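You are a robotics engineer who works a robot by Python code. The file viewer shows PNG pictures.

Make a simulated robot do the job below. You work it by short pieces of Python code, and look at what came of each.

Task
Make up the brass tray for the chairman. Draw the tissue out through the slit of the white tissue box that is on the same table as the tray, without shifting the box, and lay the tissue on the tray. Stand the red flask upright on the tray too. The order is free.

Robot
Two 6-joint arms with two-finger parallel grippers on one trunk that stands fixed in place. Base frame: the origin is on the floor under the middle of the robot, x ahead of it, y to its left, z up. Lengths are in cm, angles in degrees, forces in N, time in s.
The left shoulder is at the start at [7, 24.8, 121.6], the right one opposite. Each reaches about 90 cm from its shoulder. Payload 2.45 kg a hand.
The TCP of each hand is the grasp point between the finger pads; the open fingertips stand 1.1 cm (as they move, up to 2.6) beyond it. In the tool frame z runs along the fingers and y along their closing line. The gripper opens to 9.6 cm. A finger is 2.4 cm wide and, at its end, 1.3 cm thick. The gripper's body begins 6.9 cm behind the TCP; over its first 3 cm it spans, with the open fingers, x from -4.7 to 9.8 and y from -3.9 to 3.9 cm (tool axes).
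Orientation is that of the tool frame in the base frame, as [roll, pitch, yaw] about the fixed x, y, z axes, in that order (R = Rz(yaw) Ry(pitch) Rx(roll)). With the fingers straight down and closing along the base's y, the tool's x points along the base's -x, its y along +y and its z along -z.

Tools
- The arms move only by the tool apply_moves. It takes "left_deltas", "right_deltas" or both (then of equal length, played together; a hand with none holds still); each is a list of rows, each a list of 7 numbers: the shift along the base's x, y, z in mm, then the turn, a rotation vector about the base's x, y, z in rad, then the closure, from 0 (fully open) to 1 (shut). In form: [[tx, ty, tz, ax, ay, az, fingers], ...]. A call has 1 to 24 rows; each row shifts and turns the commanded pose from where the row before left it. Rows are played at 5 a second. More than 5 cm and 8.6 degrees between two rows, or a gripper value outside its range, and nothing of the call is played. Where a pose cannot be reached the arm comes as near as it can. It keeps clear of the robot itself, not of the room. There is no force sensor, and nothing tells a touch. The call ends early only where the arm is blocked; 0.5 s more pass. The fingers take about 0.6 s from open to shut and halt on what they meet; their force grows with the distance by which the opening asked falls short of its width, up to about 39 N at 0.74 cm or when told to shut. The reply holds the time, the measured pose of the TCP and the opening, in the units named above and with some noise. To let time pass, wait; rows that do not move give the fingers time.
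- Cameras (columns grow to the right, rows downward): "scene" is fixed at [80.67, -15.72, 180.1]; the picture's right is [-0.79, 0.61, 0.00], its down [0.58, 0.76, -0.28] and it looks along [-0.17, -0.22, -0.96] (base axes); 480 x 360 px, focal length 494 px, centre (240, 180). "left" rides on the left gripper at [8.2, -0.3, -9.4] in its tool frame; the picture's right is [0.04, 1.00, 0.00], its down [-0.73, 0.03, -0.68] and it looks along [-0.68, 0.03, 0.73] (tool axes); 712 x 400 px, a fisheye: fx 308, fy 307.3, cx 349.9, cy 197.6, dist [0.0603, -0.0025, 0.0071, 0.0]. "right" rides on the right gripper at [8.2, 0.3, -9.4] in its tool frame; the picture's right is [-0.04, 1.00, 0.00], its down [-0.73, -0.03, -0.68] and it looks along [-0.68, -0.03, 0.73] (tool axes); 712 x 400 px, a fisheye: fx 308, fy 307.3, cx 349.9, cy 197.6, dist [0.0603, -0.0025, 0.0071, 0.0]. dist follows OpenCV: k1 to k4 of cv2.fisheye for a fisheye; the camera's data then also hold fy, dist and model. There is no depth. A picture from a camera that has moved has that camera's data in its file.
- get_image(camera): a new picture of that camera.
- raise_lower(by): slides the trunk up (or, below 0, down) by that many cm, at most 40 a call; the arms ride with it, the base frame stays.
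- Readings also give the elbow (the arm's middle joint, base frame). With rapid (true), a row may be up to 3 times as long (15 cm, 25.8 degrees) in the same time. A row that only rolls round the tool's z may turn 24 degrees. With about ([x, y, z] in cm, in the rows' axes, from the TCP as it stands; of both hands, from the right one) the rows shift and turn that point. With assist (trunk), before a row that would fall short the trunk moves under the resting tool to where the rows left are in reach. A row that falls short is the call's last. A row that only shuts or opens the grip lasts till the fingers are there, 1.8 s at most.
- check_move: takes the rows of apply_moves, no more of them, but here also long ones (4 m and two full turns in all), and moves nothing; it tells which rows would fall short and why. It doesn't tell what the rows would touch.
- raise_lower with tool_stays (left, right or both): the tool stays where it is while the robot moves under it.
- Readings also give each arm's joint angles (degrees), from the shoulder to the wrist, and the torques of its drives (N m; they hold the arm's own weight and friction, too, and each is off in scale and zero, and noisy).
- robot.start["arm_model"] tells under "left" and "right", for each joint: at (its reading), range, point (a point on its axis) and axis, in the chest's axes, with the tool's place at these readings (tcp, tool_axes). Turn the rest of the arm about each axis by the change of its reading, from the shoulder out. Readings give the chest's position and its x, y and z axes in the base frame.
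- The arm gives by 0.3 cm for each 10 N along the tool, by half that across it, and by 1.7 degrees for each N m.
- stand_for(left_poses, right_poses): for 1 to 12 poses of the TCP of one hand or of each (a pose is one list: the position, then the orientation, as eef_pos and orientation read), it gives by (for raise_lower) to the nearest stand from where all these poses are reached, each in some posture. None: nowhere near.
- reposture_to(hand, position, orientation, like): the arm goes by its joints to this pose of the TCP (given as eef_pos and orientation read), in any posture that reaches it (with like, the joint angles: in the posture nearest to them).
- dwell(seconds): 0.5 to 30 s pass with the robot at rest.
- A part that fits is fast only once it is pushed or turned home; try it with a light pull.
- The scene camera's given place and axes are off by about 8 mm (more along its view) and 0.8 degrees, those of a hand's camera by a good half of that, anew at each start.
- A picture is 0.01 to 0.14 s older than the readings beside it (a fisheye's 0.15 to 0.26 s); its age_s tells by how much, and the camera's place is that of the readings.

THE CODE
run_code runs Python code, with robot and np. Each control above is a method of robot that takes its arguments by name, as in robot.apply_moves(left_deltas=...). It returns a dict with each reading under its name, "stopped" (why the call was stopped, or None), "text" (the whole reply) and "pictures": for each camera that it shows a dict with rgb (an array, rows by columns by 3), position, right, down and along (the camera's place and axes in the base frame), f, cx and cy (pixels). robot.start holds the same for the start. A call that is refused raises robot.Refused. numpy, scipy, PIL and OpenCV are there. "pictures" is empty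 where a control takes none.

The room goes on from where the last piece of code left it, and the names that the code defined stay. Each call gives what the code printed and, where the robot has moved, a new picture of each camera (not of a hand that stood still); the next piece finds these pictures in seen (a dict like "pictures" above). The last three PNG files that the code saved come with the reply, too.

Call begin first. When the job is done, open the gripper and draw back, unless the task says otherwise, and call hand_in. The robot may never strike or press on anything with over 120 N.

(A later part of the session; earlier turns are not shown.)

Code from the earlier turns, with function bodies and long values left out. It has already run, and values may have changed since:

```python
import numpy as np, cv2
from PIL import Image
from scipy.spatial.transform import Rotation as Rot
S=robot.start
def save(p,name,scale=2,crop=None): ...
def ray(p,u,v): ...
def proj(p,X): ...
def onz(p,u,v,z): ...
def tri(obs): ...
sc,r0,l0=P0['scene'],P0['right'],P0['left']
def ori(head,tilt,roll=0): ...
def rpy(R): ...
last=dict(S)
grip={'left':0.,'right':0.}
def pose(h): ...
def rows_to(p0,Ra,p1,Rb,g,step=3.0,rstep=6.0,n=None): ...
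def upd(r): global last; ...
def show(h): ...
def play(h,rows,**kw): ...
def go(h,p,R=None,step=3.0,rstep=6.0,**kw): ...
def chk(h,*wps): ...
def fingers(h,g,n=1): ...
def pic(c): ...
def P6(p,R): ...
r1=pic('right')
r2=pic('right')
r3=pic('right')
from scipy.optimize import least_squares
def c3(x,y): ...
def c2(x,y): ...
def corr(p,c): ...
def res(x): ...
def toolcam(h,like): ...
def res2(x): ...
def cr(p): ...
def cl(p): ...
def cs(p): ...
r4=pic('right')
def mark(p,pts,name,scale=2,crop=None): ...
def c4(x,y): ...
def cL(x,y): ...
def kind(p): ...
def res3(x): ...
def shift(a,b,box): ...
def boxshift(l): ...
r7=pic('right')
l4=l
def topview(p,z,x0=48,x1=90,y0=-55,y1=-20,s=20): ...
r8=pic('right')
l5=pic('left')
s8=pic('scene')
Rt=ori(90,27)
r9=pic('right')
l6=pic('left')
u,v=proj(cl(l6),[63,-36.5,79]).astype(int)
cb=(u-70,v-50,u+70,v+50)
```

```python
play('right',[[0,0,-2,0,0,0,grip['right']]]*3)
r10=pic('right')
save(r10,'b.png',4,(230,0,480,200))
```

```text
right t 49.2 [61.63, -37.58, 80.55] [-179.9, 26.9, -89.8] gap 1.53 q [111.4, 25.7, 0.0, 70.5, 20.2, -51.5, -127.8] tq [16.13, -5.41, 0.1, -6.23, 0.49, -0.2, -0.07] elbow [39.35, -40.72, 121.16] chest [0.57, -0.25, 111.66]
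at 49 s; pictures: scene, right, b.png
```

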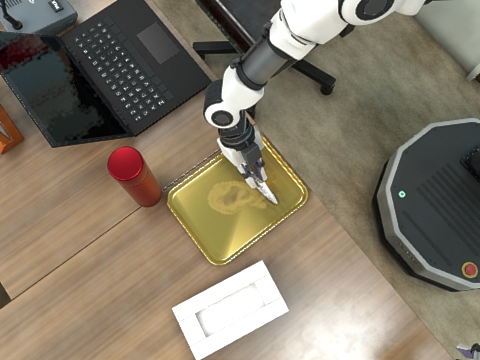

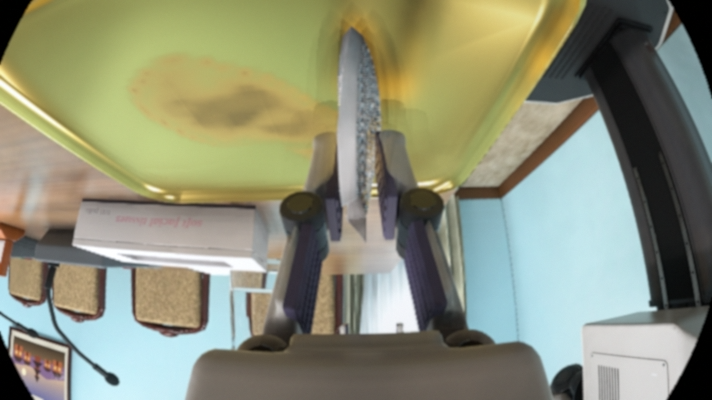

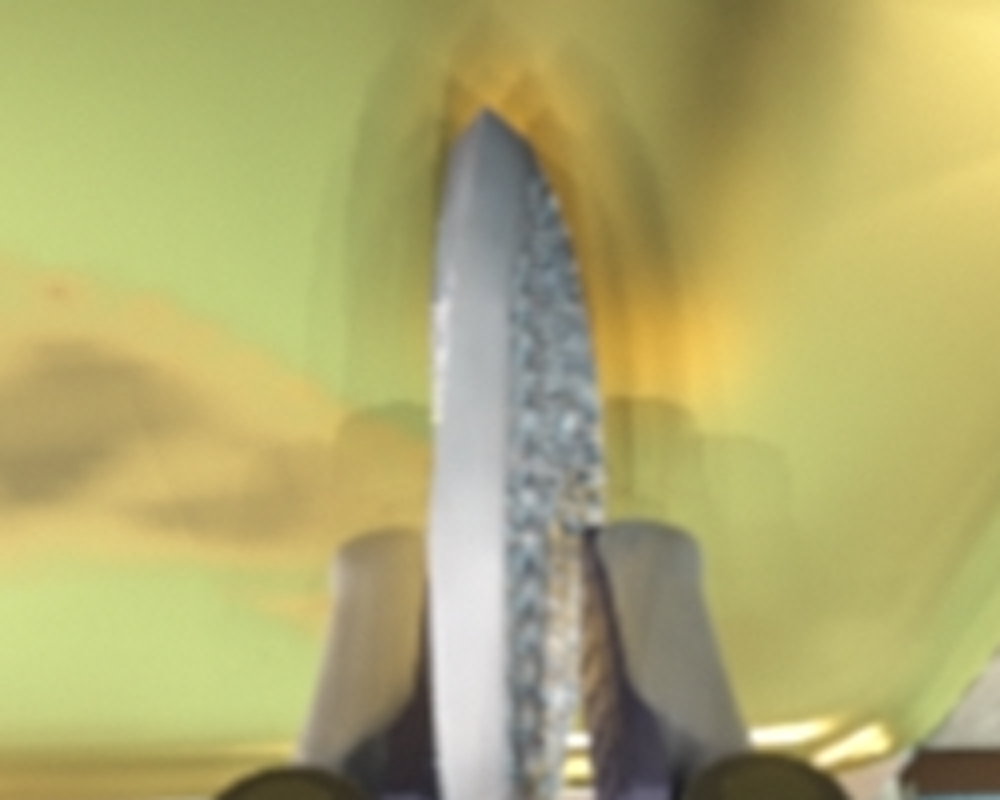

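```python
print(tri([(cr(r9),230+75/4,260/4),(cr(r10),230+55/4,291/4),(cr(r8),510/2,48/2)]))
# match the stain between views for different floor heights
def g(p,z):
    xs=np.arange(73,63.5,-.1); ys=np.arange(-33,-42.5,-.1)
    uv=np.array([[proj(p,[x,y,z]) for y in ys] for x in xs],np.float32)
    im=cv2.remap(np.ascontiguousarray(p['rgb']),uv[...,0],uv[...,1],cv2.INTER_CUBIC).astype(np.float32)
    return im
ims=[]
for z in (76.0,76.4,76.8):
    ims.append(np.hstack([g(p,z) for p in (cr(r10),cr(r8),cr(r2),cr(r1),cs(sc))]))
im=np.vstack(ims); save(np.clip(im,0,255).astype(np.uint8),'a.png',3)
for z in (75.8,76.0,76.2,76.4,76.6,76.8,77.0):
    out=[]
    for pa,pb in ((cr(r10),cr(r2)),(cr(r10),cr(r1)),(cr(r10),cr(r8)),(cr(r2),cr(r1))):
        a=g(pa,z)[25:80,20:75,1];b=g(pb,z)[...,1]
        a=cv2.GaussianBlur(a,(0,0),1.5)-cv2.GaussianBlur(a,(0,0),10);b=cv2.GaussianBlur(b,(0,0),1.5)-cv2.GaussianBlur(b,(0,0),10)
        m=cv2.matchTemplate(b,a,cv2.TM_CCOEFF_NORMED); i=np.unravel_index(m.argmax(),m.shape); out.append((int(i[0]-25),int(i[1]-20),round(float(m.max()),2)))
    print(z,out)
```

```text
(array([ 65.87, -41.3 ,  77.31]), [0.14, 0.13, 0.16])
75.8 [(2, 8, 0.88), (2, 4, 0.9), (-1, 2, 0.87), (-1, -4, 0.83)]
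76.0 [(2, 4, 0.9), (2, 2, 0.9), (-1, 2, 0.91), (0, -3, 0.83)]
76.2 [(1, 0, 0.92), (2, -1, 0.91), (-1, 1, 0.95), (0, -1, 0.81)]
76.4 [(1, -4, 0.92), (2, -4, 0.92), (-1, 1, 0.96), (0, 1, 0.79)]
76.6 [(1, -8, 0.9), (2, -6, 0.89), (-1, 1, 0.96), (1, 2, 0.77)]
76.8 [(1, -11, 0.84), (2, -8, 0.81), (-1, 0, 0.95), (1, 4, 0.76)]
77.0 [(1, -15, 0.75), (2, -11, 0.71), (-1, 0, 0.92), (2, 6, 0.76)]
at 49 s; pictures: a.png
```

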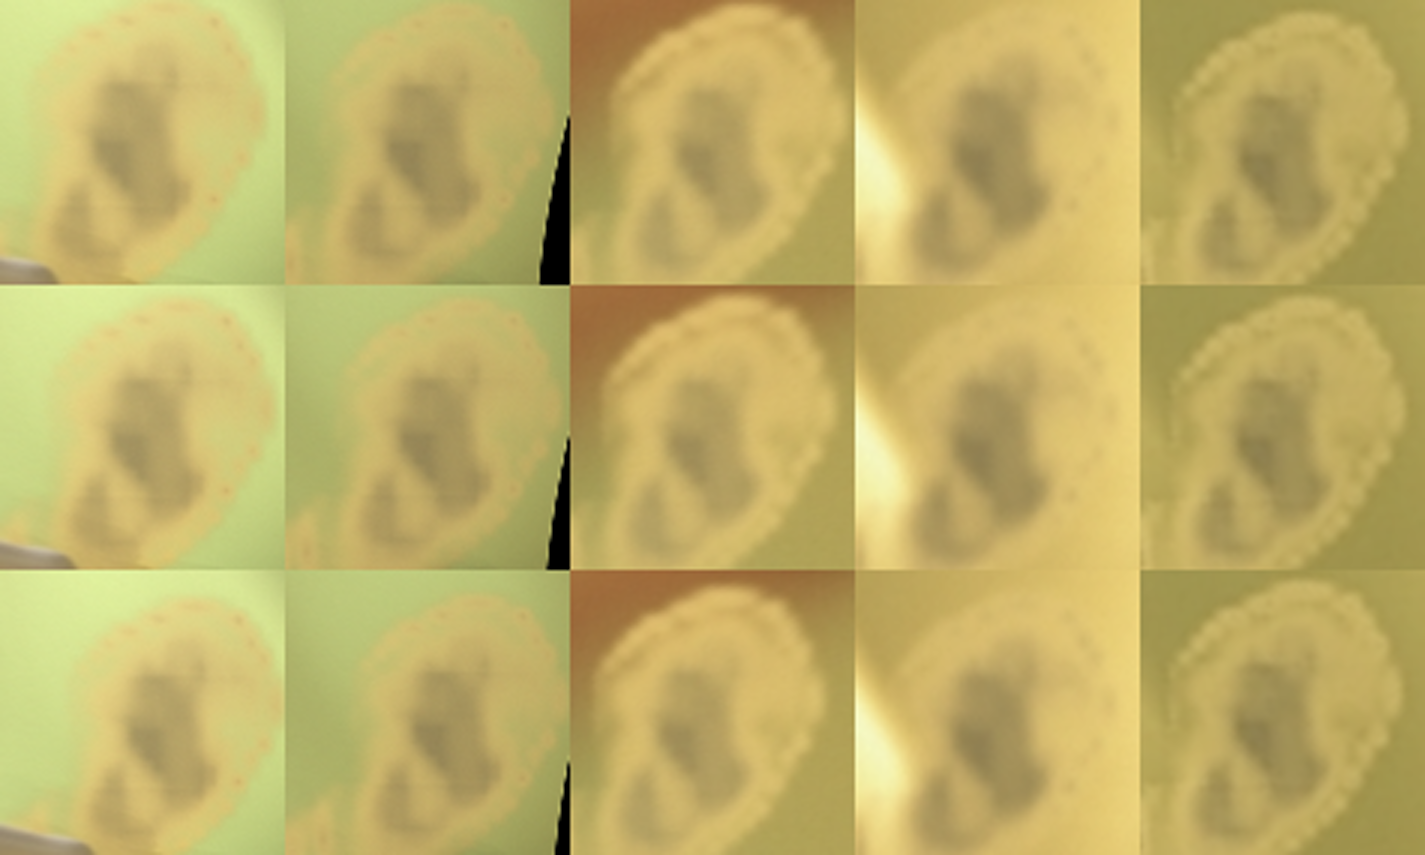

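```python
play('right',[[0,0,-1.25,0,0,0,grip['right']]]*2)
r11=pic('right'); print(shift(r10,r11,(342,35,375,125)))
rows=[[0,0,0,0,0,0,float(1-w/9.6)] for w in (1.5,1.9,2.3,2.7,3.1,3.5,3.9,4.3,4.7,5.1,5.5)]
grip['right']=rows[-1][-1]; play('right',rows)
upd(robot.dwell(seconds=1.0))
r12=pic('right'); l7=pic('left')
save(r11,'a.png',4,(230,0,480,260)); save(r12,'b.png',4,(230,0,480,260)); save(l7,'c.png',8,cb)
```

```text
right t 49.7 [61.58, -37.58, 80.54] [-179.5, 27.0, -89.7] gap 1.53 q [111.4, 25.8, 0.0, 70.7, 20.3, -51.2, -128.1] tq [13.95, -6.02, 0.07, -5.36, 0.1, -0.08, 0.0] elbow [39.68, -41.28, 121.23] chest [0.48, -0.14, 111.73]
(array([ 0.32, -0.08], dtype=float32), 0.963)
right t 52.8 [61.59, -37.59, 80.28] [-179.8, 27.0, -89.8] gap 5.48 q [111.1, 25.6, 0.0, 70.4, 20.4, -51.4, -128.0] tq [15.54, -5.34, 0.2, -6.7, 0.36, -0.26, -0.04] elbow [39.33, -41.09, 121.05] chest [0.51, -0.18, 111.72]
at 54 s; pictures: scene, right, a.png, b.png, c.png
```

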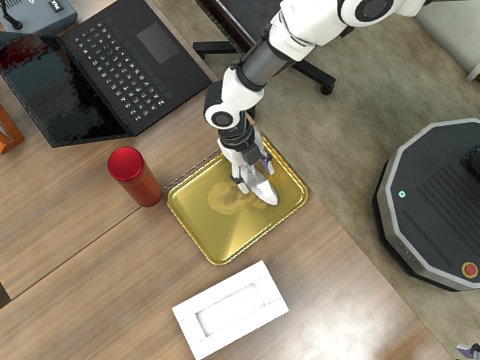

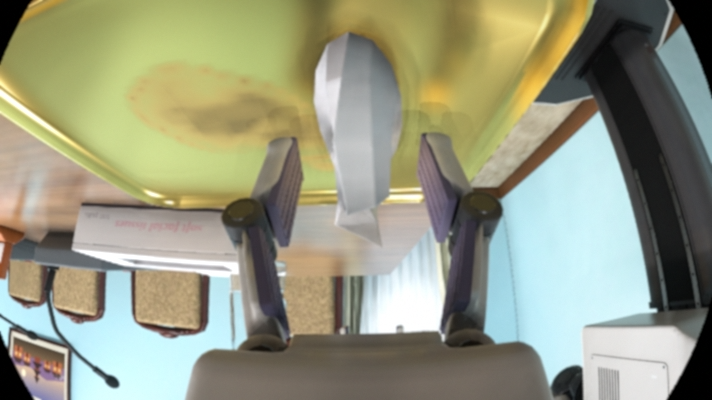

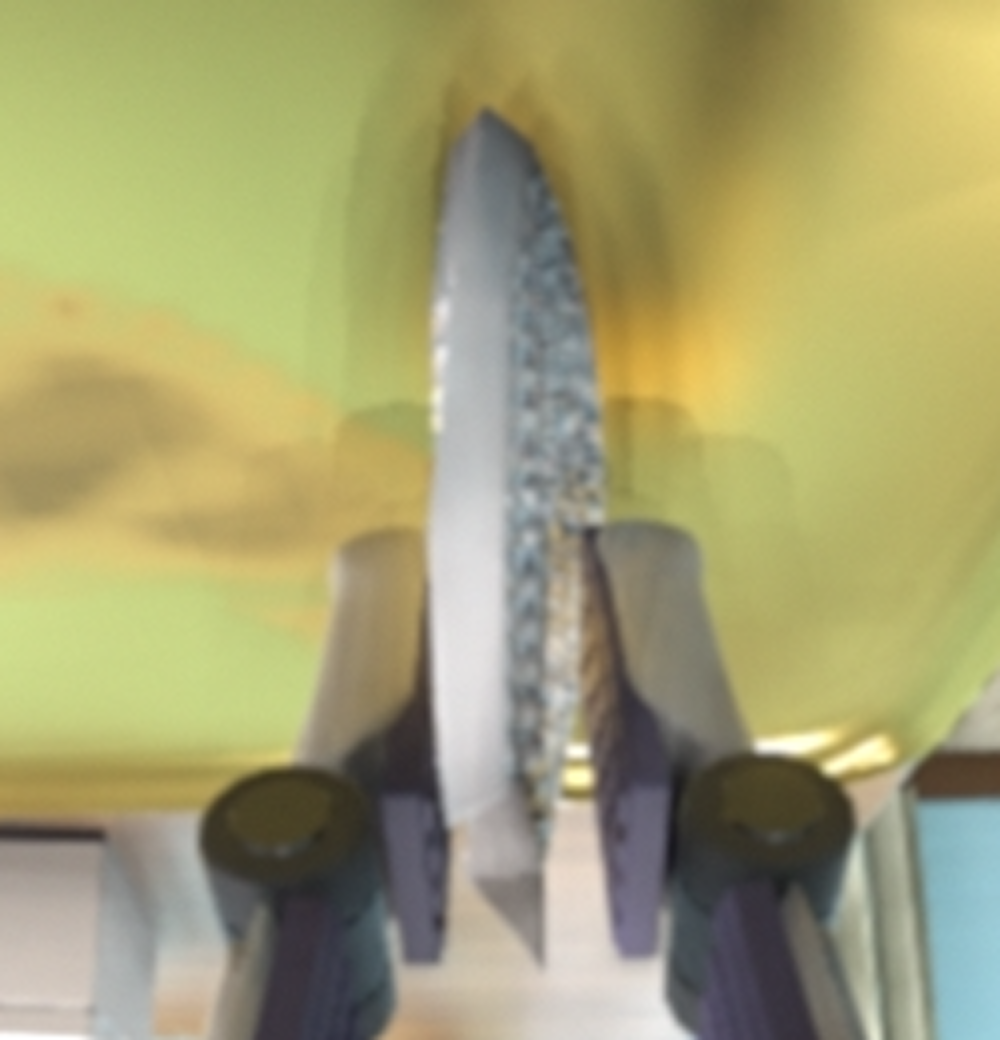

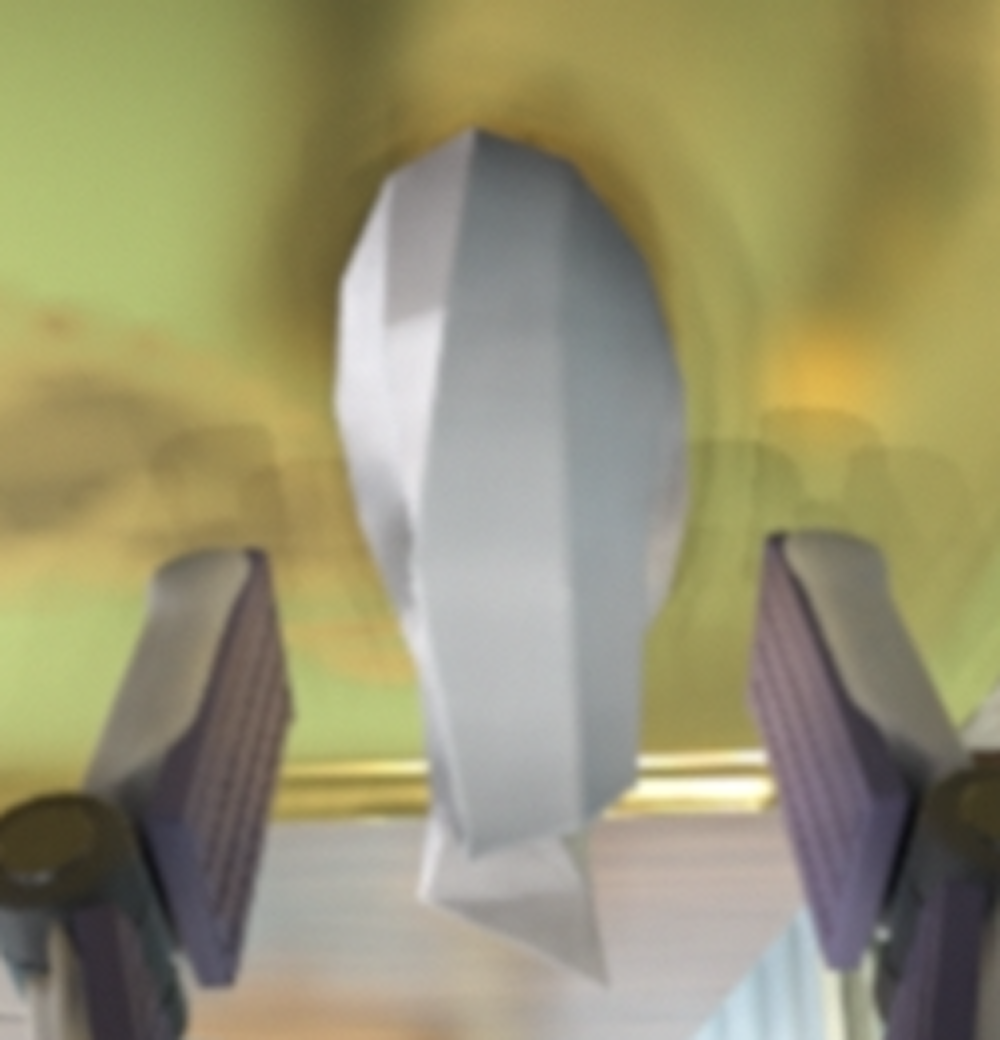

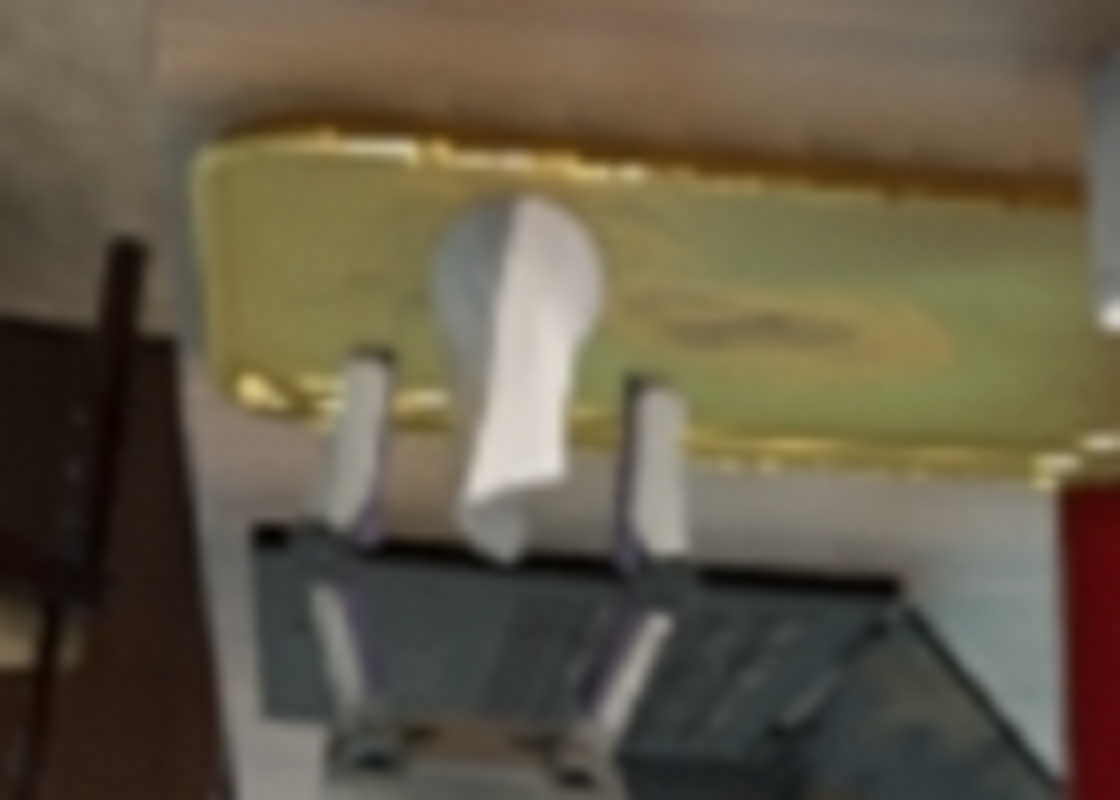

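```python
fingers('right',0.25)
go('right',[61.6,-38.5,92],Rt,step=1.5)
fingers('right',0.0)
Rf=ori(2,55)
chk('right',([63,-44,96],ori(45,35)),([66,-49.4,95],Rf),([81,-49.1,91.3],Rf),([81,-49.1,96],Rf),([71.5,-36.5,96],ori(10,55)),([71.5,-36.5,91.5],ori(10,55)))
r13=pic('right'); save(r13,'a.png',2)
```

```text
right t 54.3 [61.65, -37.6, 80.36] [-179.9, 27.0, -89.7] gap 7.17 q [111.1, 25.6, 0.0, 70.2, 20.4, -51.6, -128.0] tq [15.7, -4.77, 0.02, -6.61, 0.38, -0.22, -0.05] elbow [39.33, -41.09, 121.05] chest [0.52, -0.18, 111.72]
right t 56.4 [61.41, -38.51, 92.1] [-179.7, 27.0, -90.0] gap 7.17 q [125.7, 28.0, 0.0, 74.2, 10.7, -58.8, -118.5] tq [14.71, -8.72, 0.2, -7.3, 0.56, -0.21, -0.07] elbow [35.97, -42.2, 128.45] chest [0.48, -0.18, 111.72]
right t 56.9 [61.48, -38.4, 92.04] [-179.9, 27.1, -89.9] gap 9.54 q [125.6, 27.8, 0.0, 74.2, 10.9, -58.8, -118.5] tq [14.68, -8.3, 0.2, -7.4, 0.48, -0.19, -0.08] elbow [35.97, -42.2, 128.45] chest [0.5, -0.18, 111.72]
right hand would fall short: row 2 (row 2: the arm can't take that pose from this posture; short by 1.8 cm and 14.0 degrees; another posture of the arm reaches the last pose; with assist the robot looks for a place from which the rows are in reach)
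at 57 s; pictures: scene, right, a.png
```

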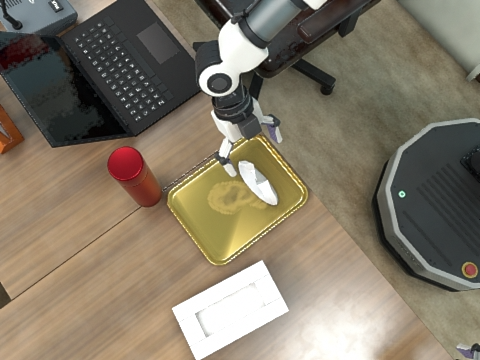

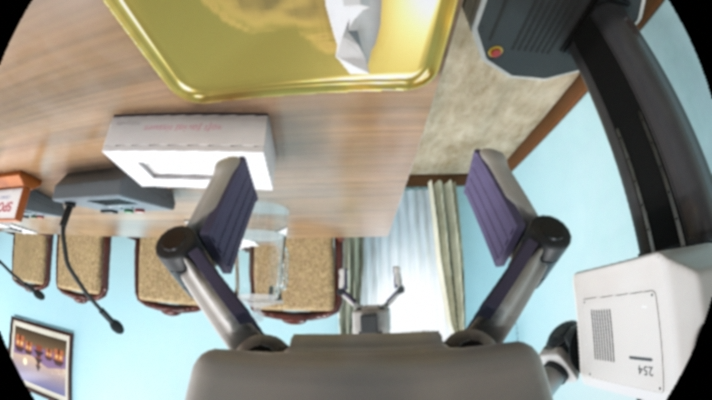

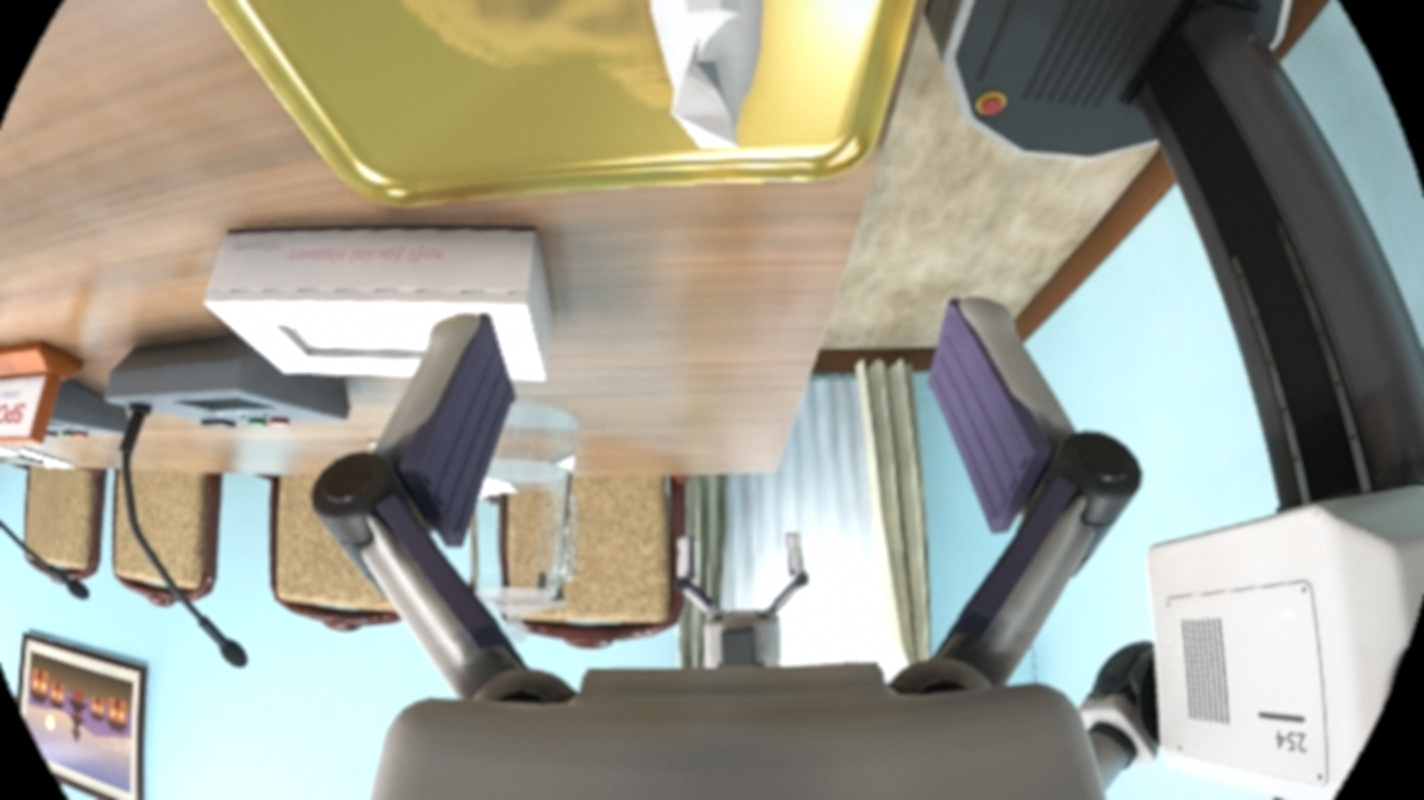

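```python
AM=S['arm_model']['right']
def fk(q,chest):
    T=np.eye(4)
    for i in range(7):
        a=np.array(AM['axis'][i]); 
        if not a.any(): continue
        Rr=Rot.from_rotvec(a/np.linalg.norm(a)*np.radians(q[i]-AM['at'][i])).as_matrix(); p=np.array(AM['point'][i])
        M=np.eye(4);M[:3,:3]=Rr;M[:3,3]=p-Rr@p;T=T@M
    return T[:3,:3]@AM['tcp']+T[:3,3]+chest, T[:3,:3]@np.array(AM['tool_axes']).T
def ik(p,R,q0,chest=None):
    chest=np.array(last['chest position']) if chest is None else chest
    def f(x):
        pp,RR=fk(np.insert(x,2,0),chest); return np.r_[pp-p,20*Rot.from_matrix(RR@R.T).as_rotvec()]
    s=least_squares(f,np.delete(np.array(q0,float),2)); return np.insert(s.x,2,0),round(float(np.abs(s.fun).max()),2)
print(fk(last['right_joint angles'],np.array(last['chest position']))[0],last['right_eef_pos'])
for t in (40,45,50,55):
  for hd in (-35,-15,2):
    print(t,hd)
    for seed in ([125,20,0,80,0,-30,0],[125,20,0,80,0,30,0]):
        q=seed; s=''
        for p in ([68,-47,95],[81,-49.1,91.3],[81,-49.1,96],[71.5,-36.5,96],[71.5,-36.5,91.5]):
            q,e=ik(np.array(p),ori(hd,t),q); s+=f' [{q[3]:.0f} {q[4]:.0f} {q[5]:.0f} {q[6]:.0f}]'+('!' if e>.05 else '')
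        print('   ',s)
# cap seam
for p,uv in ((cr(r1),(520/2,525/2)),(cr(r2),(234/2,578/2))):
    o,d=ray(p,*uv); c=np.array([81.56,-49.12]); 
    a=d[:2]@d[:2]; b=2*d[:2]@(o[:2]-c); cc=(o[:2]-c)@(o[:2]-c)-3.25**2; s=(-b-np.sqrt(b*b-4*a*cc))/2/a; print('seam',o+s*d)
```

```text
[ 61.25 -38.36  92.68] [61.48, -38.4, 92.04]
40 -35
     [93 -99 -23 105] [48 -40 -26 49] [49 -38 -30 46] [89 -79 -22 101] [88 -90 -21 113]
     [93 81 23 -75] [48 140 26 -131] [49 142 30 -134] [89 101 22 -79] [88 90 21 -67]
40 -15
     [94 71 12 -88] [51 172 18 -180] [52 169 22 -178] [92 80 10 -81] [92 55 11 -55]
     [94 71 12 -88] [51 172 18 -180] [52 169 22 -178] [92 80 10 -81] [92 55 11 -55]
40 2
     [91 -23 -4 -13] [46 23 -26 -45] [47 17 -29 -39] [91 34 -1 -53] [91 148 -4 -167]
     [91 -23 -4 -13] [46 23 -26 -45] [47 17 -29 -39] [91 34 -1 -53] [91 148 -4 -167]
45 -35
     [96 -117 -26 122] [53 -59 -21 68] [54 -54 -24 61] [91 -98 -24 120] [91 -107 -25 130]
     [96 63 26 -58] [53 121 21 -112] [55 126 24 -118] [91 82 24 -60] [91 73 25 -50]
45 -15
     [97 38 15 -57] [57 -13 -9 4] [58 -17 -13 7] [96 -136 -14 135] [95 -149 -17 149]
     [97 38 15 -57] [57 -13 -9 4] [58 -17 -13 7] [96 -136 -14 135] [95 -149 -17 149]
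45 2
     [94 -21 3 -16] [52 -143 19 120] [53 -153 21 129] [95 -198 -7 178] [94 -200 -12 180]
     [94 -21 3 -16] [52 -143 19 120] [53 -153 21 129] [95 -198 -7 178] [94 -200 -12 180]
50 -35
     [98 -130 -31 136] [58 -83 -19 92] [59 -75 -21 83] [94 -112 -28 135] [93 -119 -29 143]
     [98 50 31 -44] [58 97 19 -88] [59 105 21 -97] [94 68 28 -45] [93 61 29 -37]
50 -15
     [100 21 21 -40] [61 92 1 -101] [62 140 5 -150] [98 -152 -21 151] [97 -159 -24 159]
     [100 21 21 -40] [61 92 1 -101] [62 140 5 -150] [98 -152 -21 151] [97 -159 -24 159]
50 2
     [96 -25 10 -14] [56 -118 16 95] [58 -133 16 109] [97 -16 15 -5] [96 -18 20 -3]
     [96 -25 10 -14] [56 -118 16 95] [58 -133 16 109] [97 -16 15 -5] [96 -18 20 -3]
55 -35
     [101 41 37 -35] [61 74 21 -65] [63 82 21 -74] [96 58 33 -35] [95 53 35 -28]
     [101 41 37 -35] [61 74 21 -65] [63 82 21 -74] [96 58 33 -35] [95 53 35 -28]
55 -15
     [102 10 28 -31] [64 2 8 -12] [66 21 5 -32] [101 20 28 -21] [99 15 32 -16]
     [102 10 28 -31] [64 2 8 -12] [66 21 5 -32] [101 20 28 -21] [99 15 32 -16]
55 2
     [98 -27 18 -13] [59 -89 16 66] [61 -103 14 79] [100 -16 23 -6] [98 -18 28 -4]
     [98 -27 18 -13] [59 -89 16 66] [61 -103 14 79] [100 -16 23 -6] [98 -18 28 -4]
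seam [ 78.34 -48.71  93.18]
seam [ 79.49 -46.61  93.48]
at 57 s; pictures: none, as the robot has not moved
```

```python
for hd in (-25,-18,-10,0):
    q=last['right_joint angles']
    q,e=ik(np.array([60,-42,99.]),ori(hd,15),[130,20,0,90,0,-30,0]); q2,e=ik(np.array([60,-42,99.]),ori(hd,55),[130,20,0,90,0,30,0]); print(hd,q.round(),q2.round())
    chk('right',([60,-42,99],ori(hd,15)),([60,-42,99],ori(hd,55)),([66,-49.4,95],Rf),([81,-49.1,91.3],Rf),([81,-49.1,96],Rf),([71.5,-36.5,96],ori(10,55)),([71.5,-36.5,91.5],ori(10,55)))
```

```text
-25 [143.  23.   0.  96. -37. -35.  37.] [144.  25.   0. 122.  28.  43. -33.]
right hand would fall short: row 3, 4, 5, 6, 7 (row 3: joint 4 at its end (1 is at the shoulder); short by 6.0 cm and 16.0 degrees; another posture of the arm reaches the last pose; with assist the robot looks for a place from which the rows are in reach)
-18 [144.  24.   0.  96. -36. -35.  28.] [145.  31.   0. 123.  21.  41. -37.]
right hand would fall short: row 3, 4, 5, 6, 7 (row 3: joint 4 at its end (1 is at the shoulder); short by 7.4 cm and 14.0 degrees; another posture of the arm reaches the last pose; with assist the robot looks for a place from which the rows are in reach)
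-10 [144.  26.   0.  96. -34. -34.  18.] [147.  37.   0. 122.  14.  36. -43.]
right hand would fall short: row 3, 4, 5, 6, 7 (row 3: joint 4 at its end (1 is at the shoulder); short by 10.4 cm and 12.0 degrees; another posture of the arm reaches the last pose; with assist the robot looks for a place from which the rows are in reach)
0 [144.  27.   0.  95. -30. -34.   4.] [149.  44.   0. 120.   7.  27. -50.]
right hand would fall short: row 2, 3, 4, 5, 6, 7 (row 2: joint 4 at its end (1 is at the shoulder); short by 0.1 cm and 3.0 degrees; another posture of the arm reaches the last pose; with assist the robot looks for a place from which the rows are in reach)
at 57 s; pictures: scene
```

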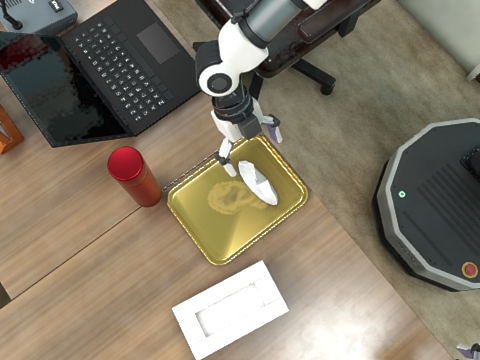

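```python
chk('right',([61,-44,100],ori(0,18)))
go('right',[61,-44,100],ori(0,18))
qa=np.array(last['right_joint angles']); qb,e=ik(np.array([64,-48,99.]),Rf,[130,30,0,100,-20,20,-15]); print(qb,e)
for s in np.linspace(0,1,6): print(fk(qa+s*(qb-qa),np.array(last['chest position']))[0])
```

```text
every row is in reach
right t 60.6 [61.04, -44.11, 100.0] [-180.0, 17.9, 179.6] gap 9.54 q [145.6, 29.8, 0.0, 94.1, -33.1, -34.1, 4.3] tq [12.39, -12.05, 0.14, -7.84, -0.29, 0.27, -0.04] elbow [28.0, -43.65, 136.99] chest [0.46, -0.18, 111.72]
[146.07  47.93   0.   105.98  -0.7   13.86 -48.33] 0.0
[ 60.65 -44.04 100.49]
[ 61.87 -43.17  99.77]
[ 63.   -43.1   99.54]
[ 63.86 -43.93  99.51]
[ 64.25 -45.61  99.41]
[ 64. -48.  99.]
at 61 s; pictures: scene, right
```

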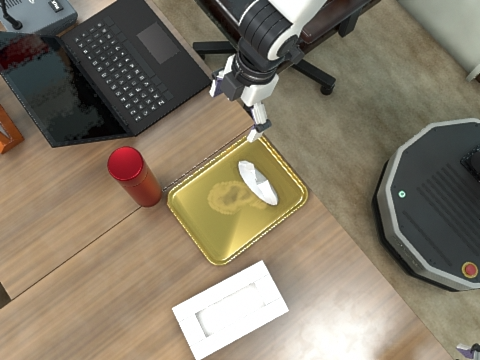

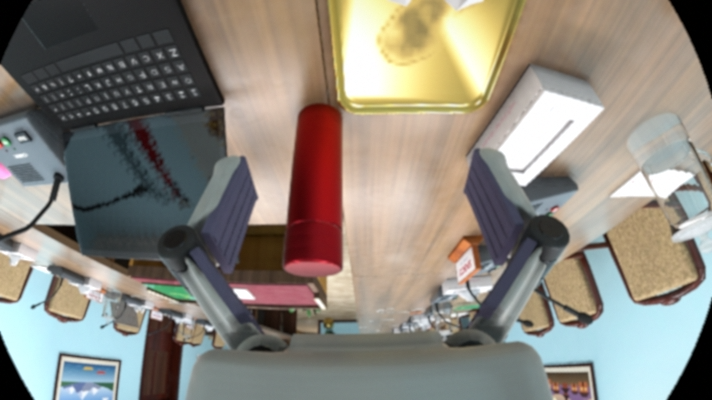

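```python
r14=pic('right')
def edges(p,zs,c=(81.56,-49.12)):
    im=p['rgb'].astype(np.float32); red=im[...,0]/(im.sum(-1)+20)
    out=[]
    for z in zs:
        C=np.array([*c,z]); v=C-p['position']; n=np.array([-v[1],v[0],0]); n/=np.linalg.norm(n)
        ss=np.arange(-5,5.01,.04); uv=np.array([proj(p,C+s*n) for s in ss],np.float32)
        if uv.min()<2 or uv[:,0].max()>im.shape[1]-2 or uv[:,1].max()>im.shape[0]-2: continue
        gch=cv2.remap(im[...,1],uv[None,:,0],uv[None,:,1],cv2.INTER_LINEAR)[0]
        gr=np.gradient(cv2.GaussianBlur(gch[None],(0,0),2)[0])
        m1=(ss>-4.3)&(ss<-2.2); m2=(ss>2.2)&(ss<4.3)
        i1=np.where(m1)[0][np.argmin(gr[m1])]; i2=np.where(m2)[0][np.argmax(gr[m2])]
        out.append((z,ss[i1],ss[i2],ray(p,*uv[i1]),ray(p,*uv[i2])))
    return out
E=[]
for nm,p,zs in (('r14',r14,(80,83,86,89)),('r1',r1,(80,83,86)),('r2',r2,(80,83,86)),('r4',r4,(80,83,86)),('r3',r3,(79,81)),('r7',r7,(80,83))):
    e=edges(cr(p),zs); print(nm,[(z,round(a,2),round(b,2)) for z,a,b,_,_ in e]); E+=e
def rf(x):
    out=[]
    for z,a,b,ra,rb in E:
        for (o,d),sg in ((ra,-1),(rb,1)):
            n=np.array([-d[1],d[0]]);n/=np.linalg.norm(n); out.append((o[:2]-x[:2])@n-sg*x[2])
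    return out
s_=least_squares(rf,[81.56,-49.12,3.2],loss='soft_l1',f_scale=.1); print(s_.x,np.std(s_.fun))
r=upd(robot.reposture_to(hand='right',position=[64,-48,99],orientation=list(map(float,rpy(Rf))),like=list(map(float,qb)))); show('right')
chk('right',([71,-49.4,92],Rf),([81,-49.1,91.3],Rf),([81,-49.1,96],Rf),([71.5,-36.5,96],ori(2,55)),([71.5,-36.5,91.5],ori(2,55)),([64,-36.8,99],ori(2,55)))
```

```text
r14 [(80, np.float64(-3.68), np.float64(2.56)), (83, np.float64(-3.68), np.float64(2.56)), (86, np.float64(-3.64), np.float64(2.6)), (89, np.float64(-3.64), np.float64(2.64))]
r1 [(80, np.float64(-3.36), np.float64(2.84)), (83, np.float64(-3.32), np.float64(2.88)), (86, np.float64(-3.32), np.float64(2.88))]
r2 [(80, np.float64(-3.12), np.float64(3.04)), (83, np.float64(-3.16), np.float64(2.36)), (86, np.float64(-3.16), np.float64(3.0))]
r4 [(80, np.float64(-3.28), np.float64(2.92)), (83, np.float64(-3.32), np.float64(2.92)), (86, np.float64(-3.32), np.float64(2.96))]
r3 [(81, np.float64(-2.96), np.float64(3.16))]
r7 [(80, np.float64(-3.12), np.float64(3.08))]
[ 81.69 -49.56   3.11] 0.18333632353248802
right t 62.9 [64.03, -48.02, 99.09] [179.9, 54.9, -177.8] gap 9.54 q [147.4, 48.6, 0.0, 106.8, 2.5, 13.9, -52.3] tq [10.91, -15.29, 0.13, -5.24, -0.38, 0.59, -0.05] elbow [22.71, -52.95, 130.98] chest [0.44, -0.13, 111.8]
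every row is in reach
at 63 s; pictures: scene, right
```

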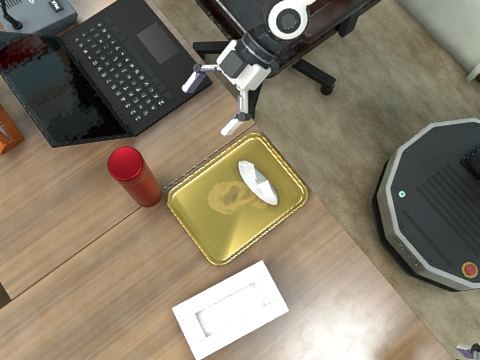

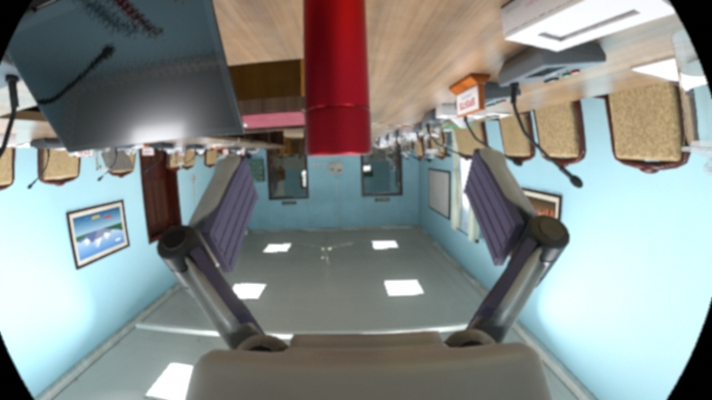

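```python
go('right',[68,-49.9,94],Rf,step=2)
go('right',[73.5,-49.8,91.5],Rf,step=1.5)
r15=pic('right')
print([(z,round(float(a),2),round(float(b),2)) for z,a,b,_,_ in edges(cr(r15),(84,86,88,90,92),c=(81.69,-49.56))])
pts=[[81.69+3.11*np.cos(a),-49.56+3.11*np.sin(a),z] for z in (97.54,93.3) for a in np.radians([92,137,182,227,272])]
mark(cr(r15),pts,'a.png',2)
```

```text
right t 64.2 [67.99, -49.97, 93.91] [179.7, 54.8, -178.3] gap 9.54 q [134.1, 42.8, 0.0, 95.9, -34.0, 15.4, -10.5] tq [12.95, -12.32, 0.23, -5.86, -0.23, 0.86, -0.03] elbow [28.88, -50.43, 128.69] chest [0.44, -0.15, 111.83]
right t 66.5 [73.4, -49.68, 91.56] [-179.8, 55.1, -178.1] gap 9.54 q [123.2, 34.6, 0.0, 83.0, -52.2, 17.3, 16.9] tq [15.11, -8.75, 0.16, -7.07, -0.07, 0.84, -0.02] elbow [34.62, -45.99, 126.06] chest [0.44, -0.12, 111.83]
[(84, -2.72, 3.6), (86, -2.72, 3.6), (88, -2.76, 3.6), (90, -2.76, 3.52), (92, -3.28, 3.52)]
at 67 s; pictures: scene, right, a.png
```

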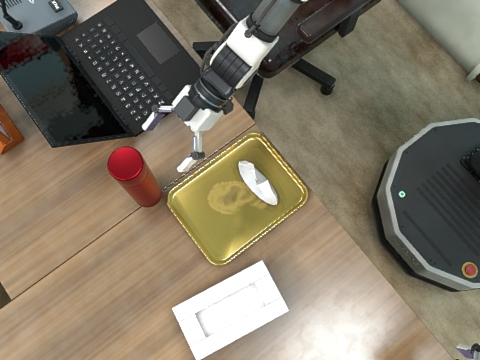

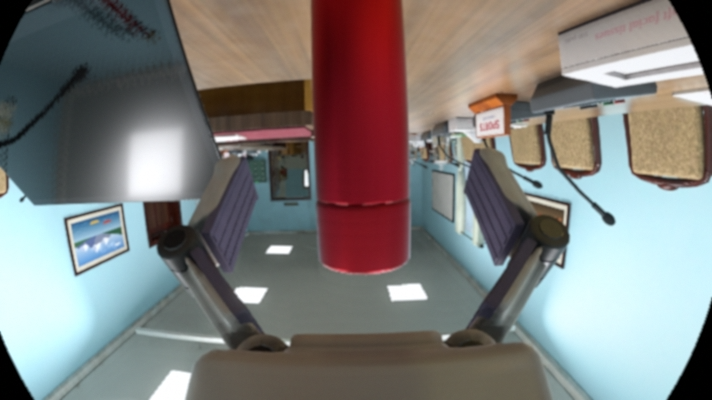

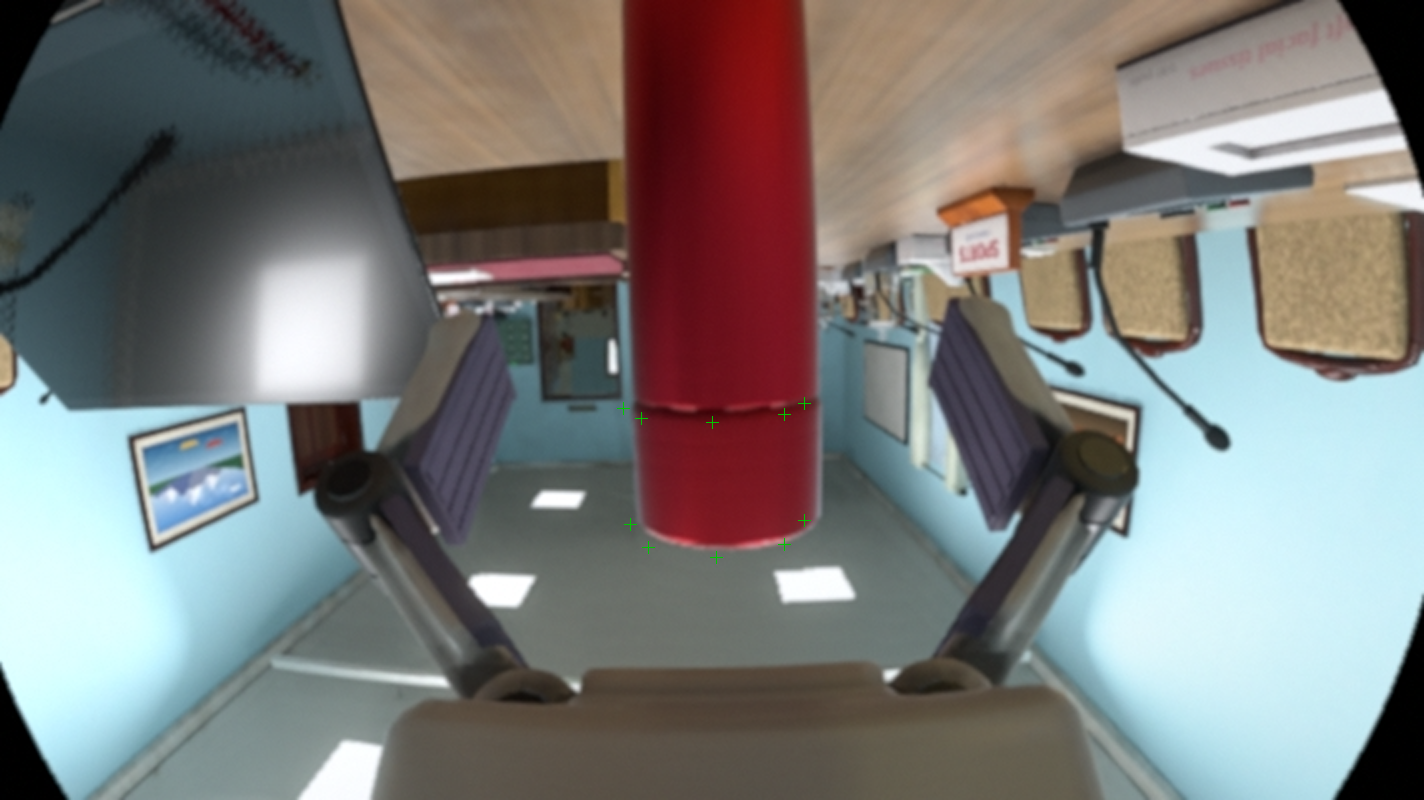

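```python
go('right',[78,-49.4,91.3],Rf,step=1.0)
go('right',[81.2,-49.3,91.3],Rf,step=0.8)
r16=pic('right'); l8=pic('left')
print([(z,round(float(a),2),round(float(b),2)) for z,a,b,_,_ in edges(cr(r16),(84,86,88,90,92),c=(81.69,-49.3))])
save(r16,'a.png',2); save(l8,'b.png',6,(330,270,470,390))
```

```text
right t 68.0 [77.99, -49.37, 91.37] [-179.7, 55.1, -178.0] gap 9.54 q [116.5, 29.4, 0.0, 70.8, -69.7, 15.9, 41.3] tq [16.58, -6.97, 0.13, -7.81, 0.16, 0.66, -0.06] elbow [37.7, -43.11, 123.55] chest [0.47, -0.11, 111.83]
right t 69.4 [81.36, -49.37, 91.24] [179.9, 54.8, -177.5] gap 9.54 q [111.2, 26.6, 0.0, 59.4, -90.9, 16.3, 66.8] tq [17.36, -6.26, 0.14, -8.42, 0.29, 0.27, -0.06] elbow [39.44, -41.52, 120.98] chest [0.48, -0.12, 111.83]
[(84, -3.12, 3.36), (86, -3.12, 3.36), (88, -3.04, 3.36), (90, -4.08, 3.36), (92, -3.48, 4.08)]
at 69 s; pictures: scene, right, a.png, b.png
```

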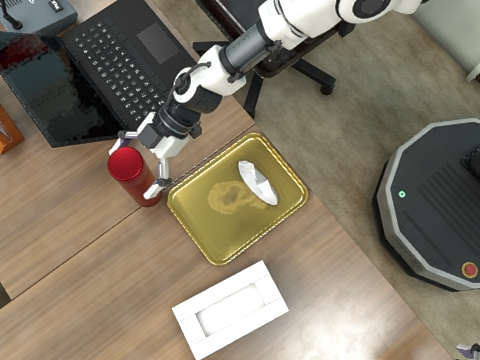

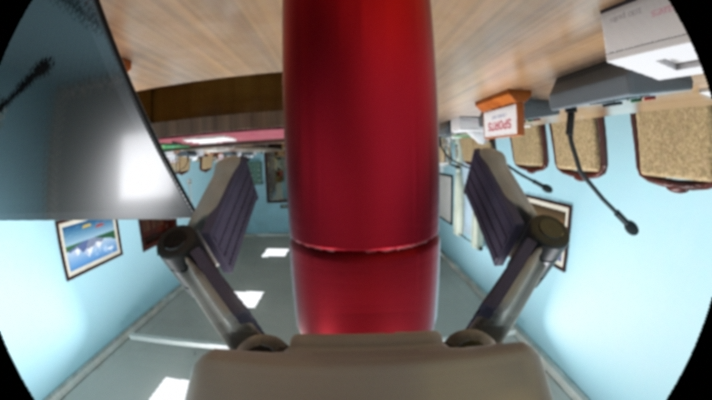

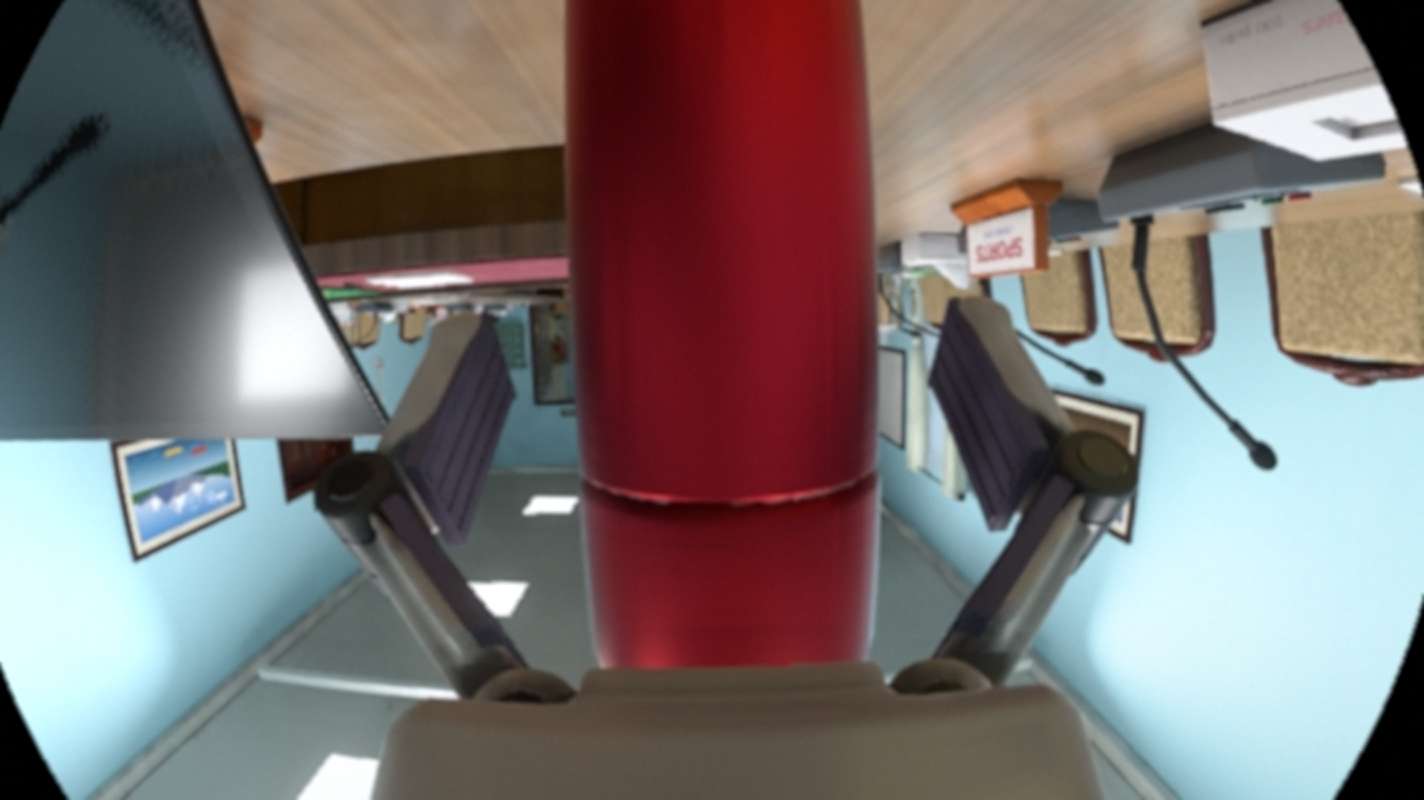

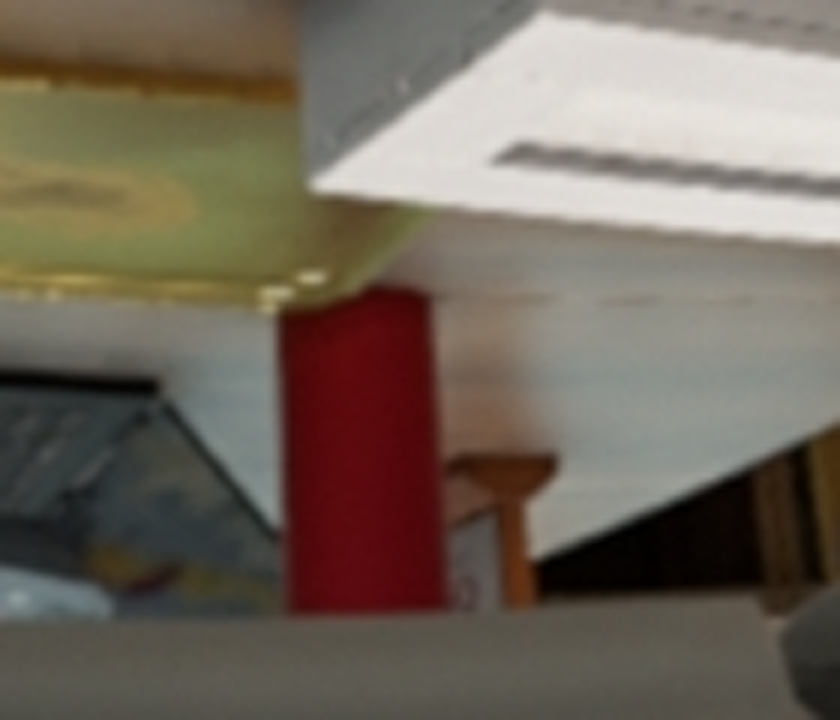

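```python
rows=[[0,0,0,0,0,0,float(1-w/9.6)] for w in (8.8,8.0,7.4,6.9,6.5,6.1,5.7,5.3,4.8,4.8)]
grip['right']=rows[-1][-1]; play('right',rows)
r17=pic('right'); pg,Rgr=pose('right')
if 5.7<last['right_finger_gap']<6.6:
    play('right',[[0,0,3,0,0,0,grip['right']]]*3+[[0,0,8,0,0,0,grip['right']]]*4)
r18=pic('right'); l9=pic('left')
save(np.vstack([r17['rgb'],r18['rgb']]),'a.png',1.5); save(l9,'b.png',6,(330,270,470,390))
```

```text
right t 73.5 [81.29, -49.3, 91.34] [180.0, 55.0, -177.7] gap 6.36 q [111.3, 26.6, 0.0, 59.7, -90.3, 16.2, 66.1] tq [16.6, -4.41, 0.21, -8.34, 0.26, 0.25, 0.02] elbow [39.27, -41.74, 121.02] chest [0.61, -0.24, 111.81]
right t 75.4 [81.26, -49.36, 95.37] [179.6, 54.8, -178.1] gap 6.36 q [116.6, 27.1, 0.0, 61.8, -102.0, 14.7, 76.7] tq [19.19, -8.43, 0.19, -11.46, 0.61, 0.44, -0.07] elbow [38.38, -42.0, 124.12] chest [0.49, -0.36, 111.86]
at 75 s; pictures: scene, right, a.png, b.png
```

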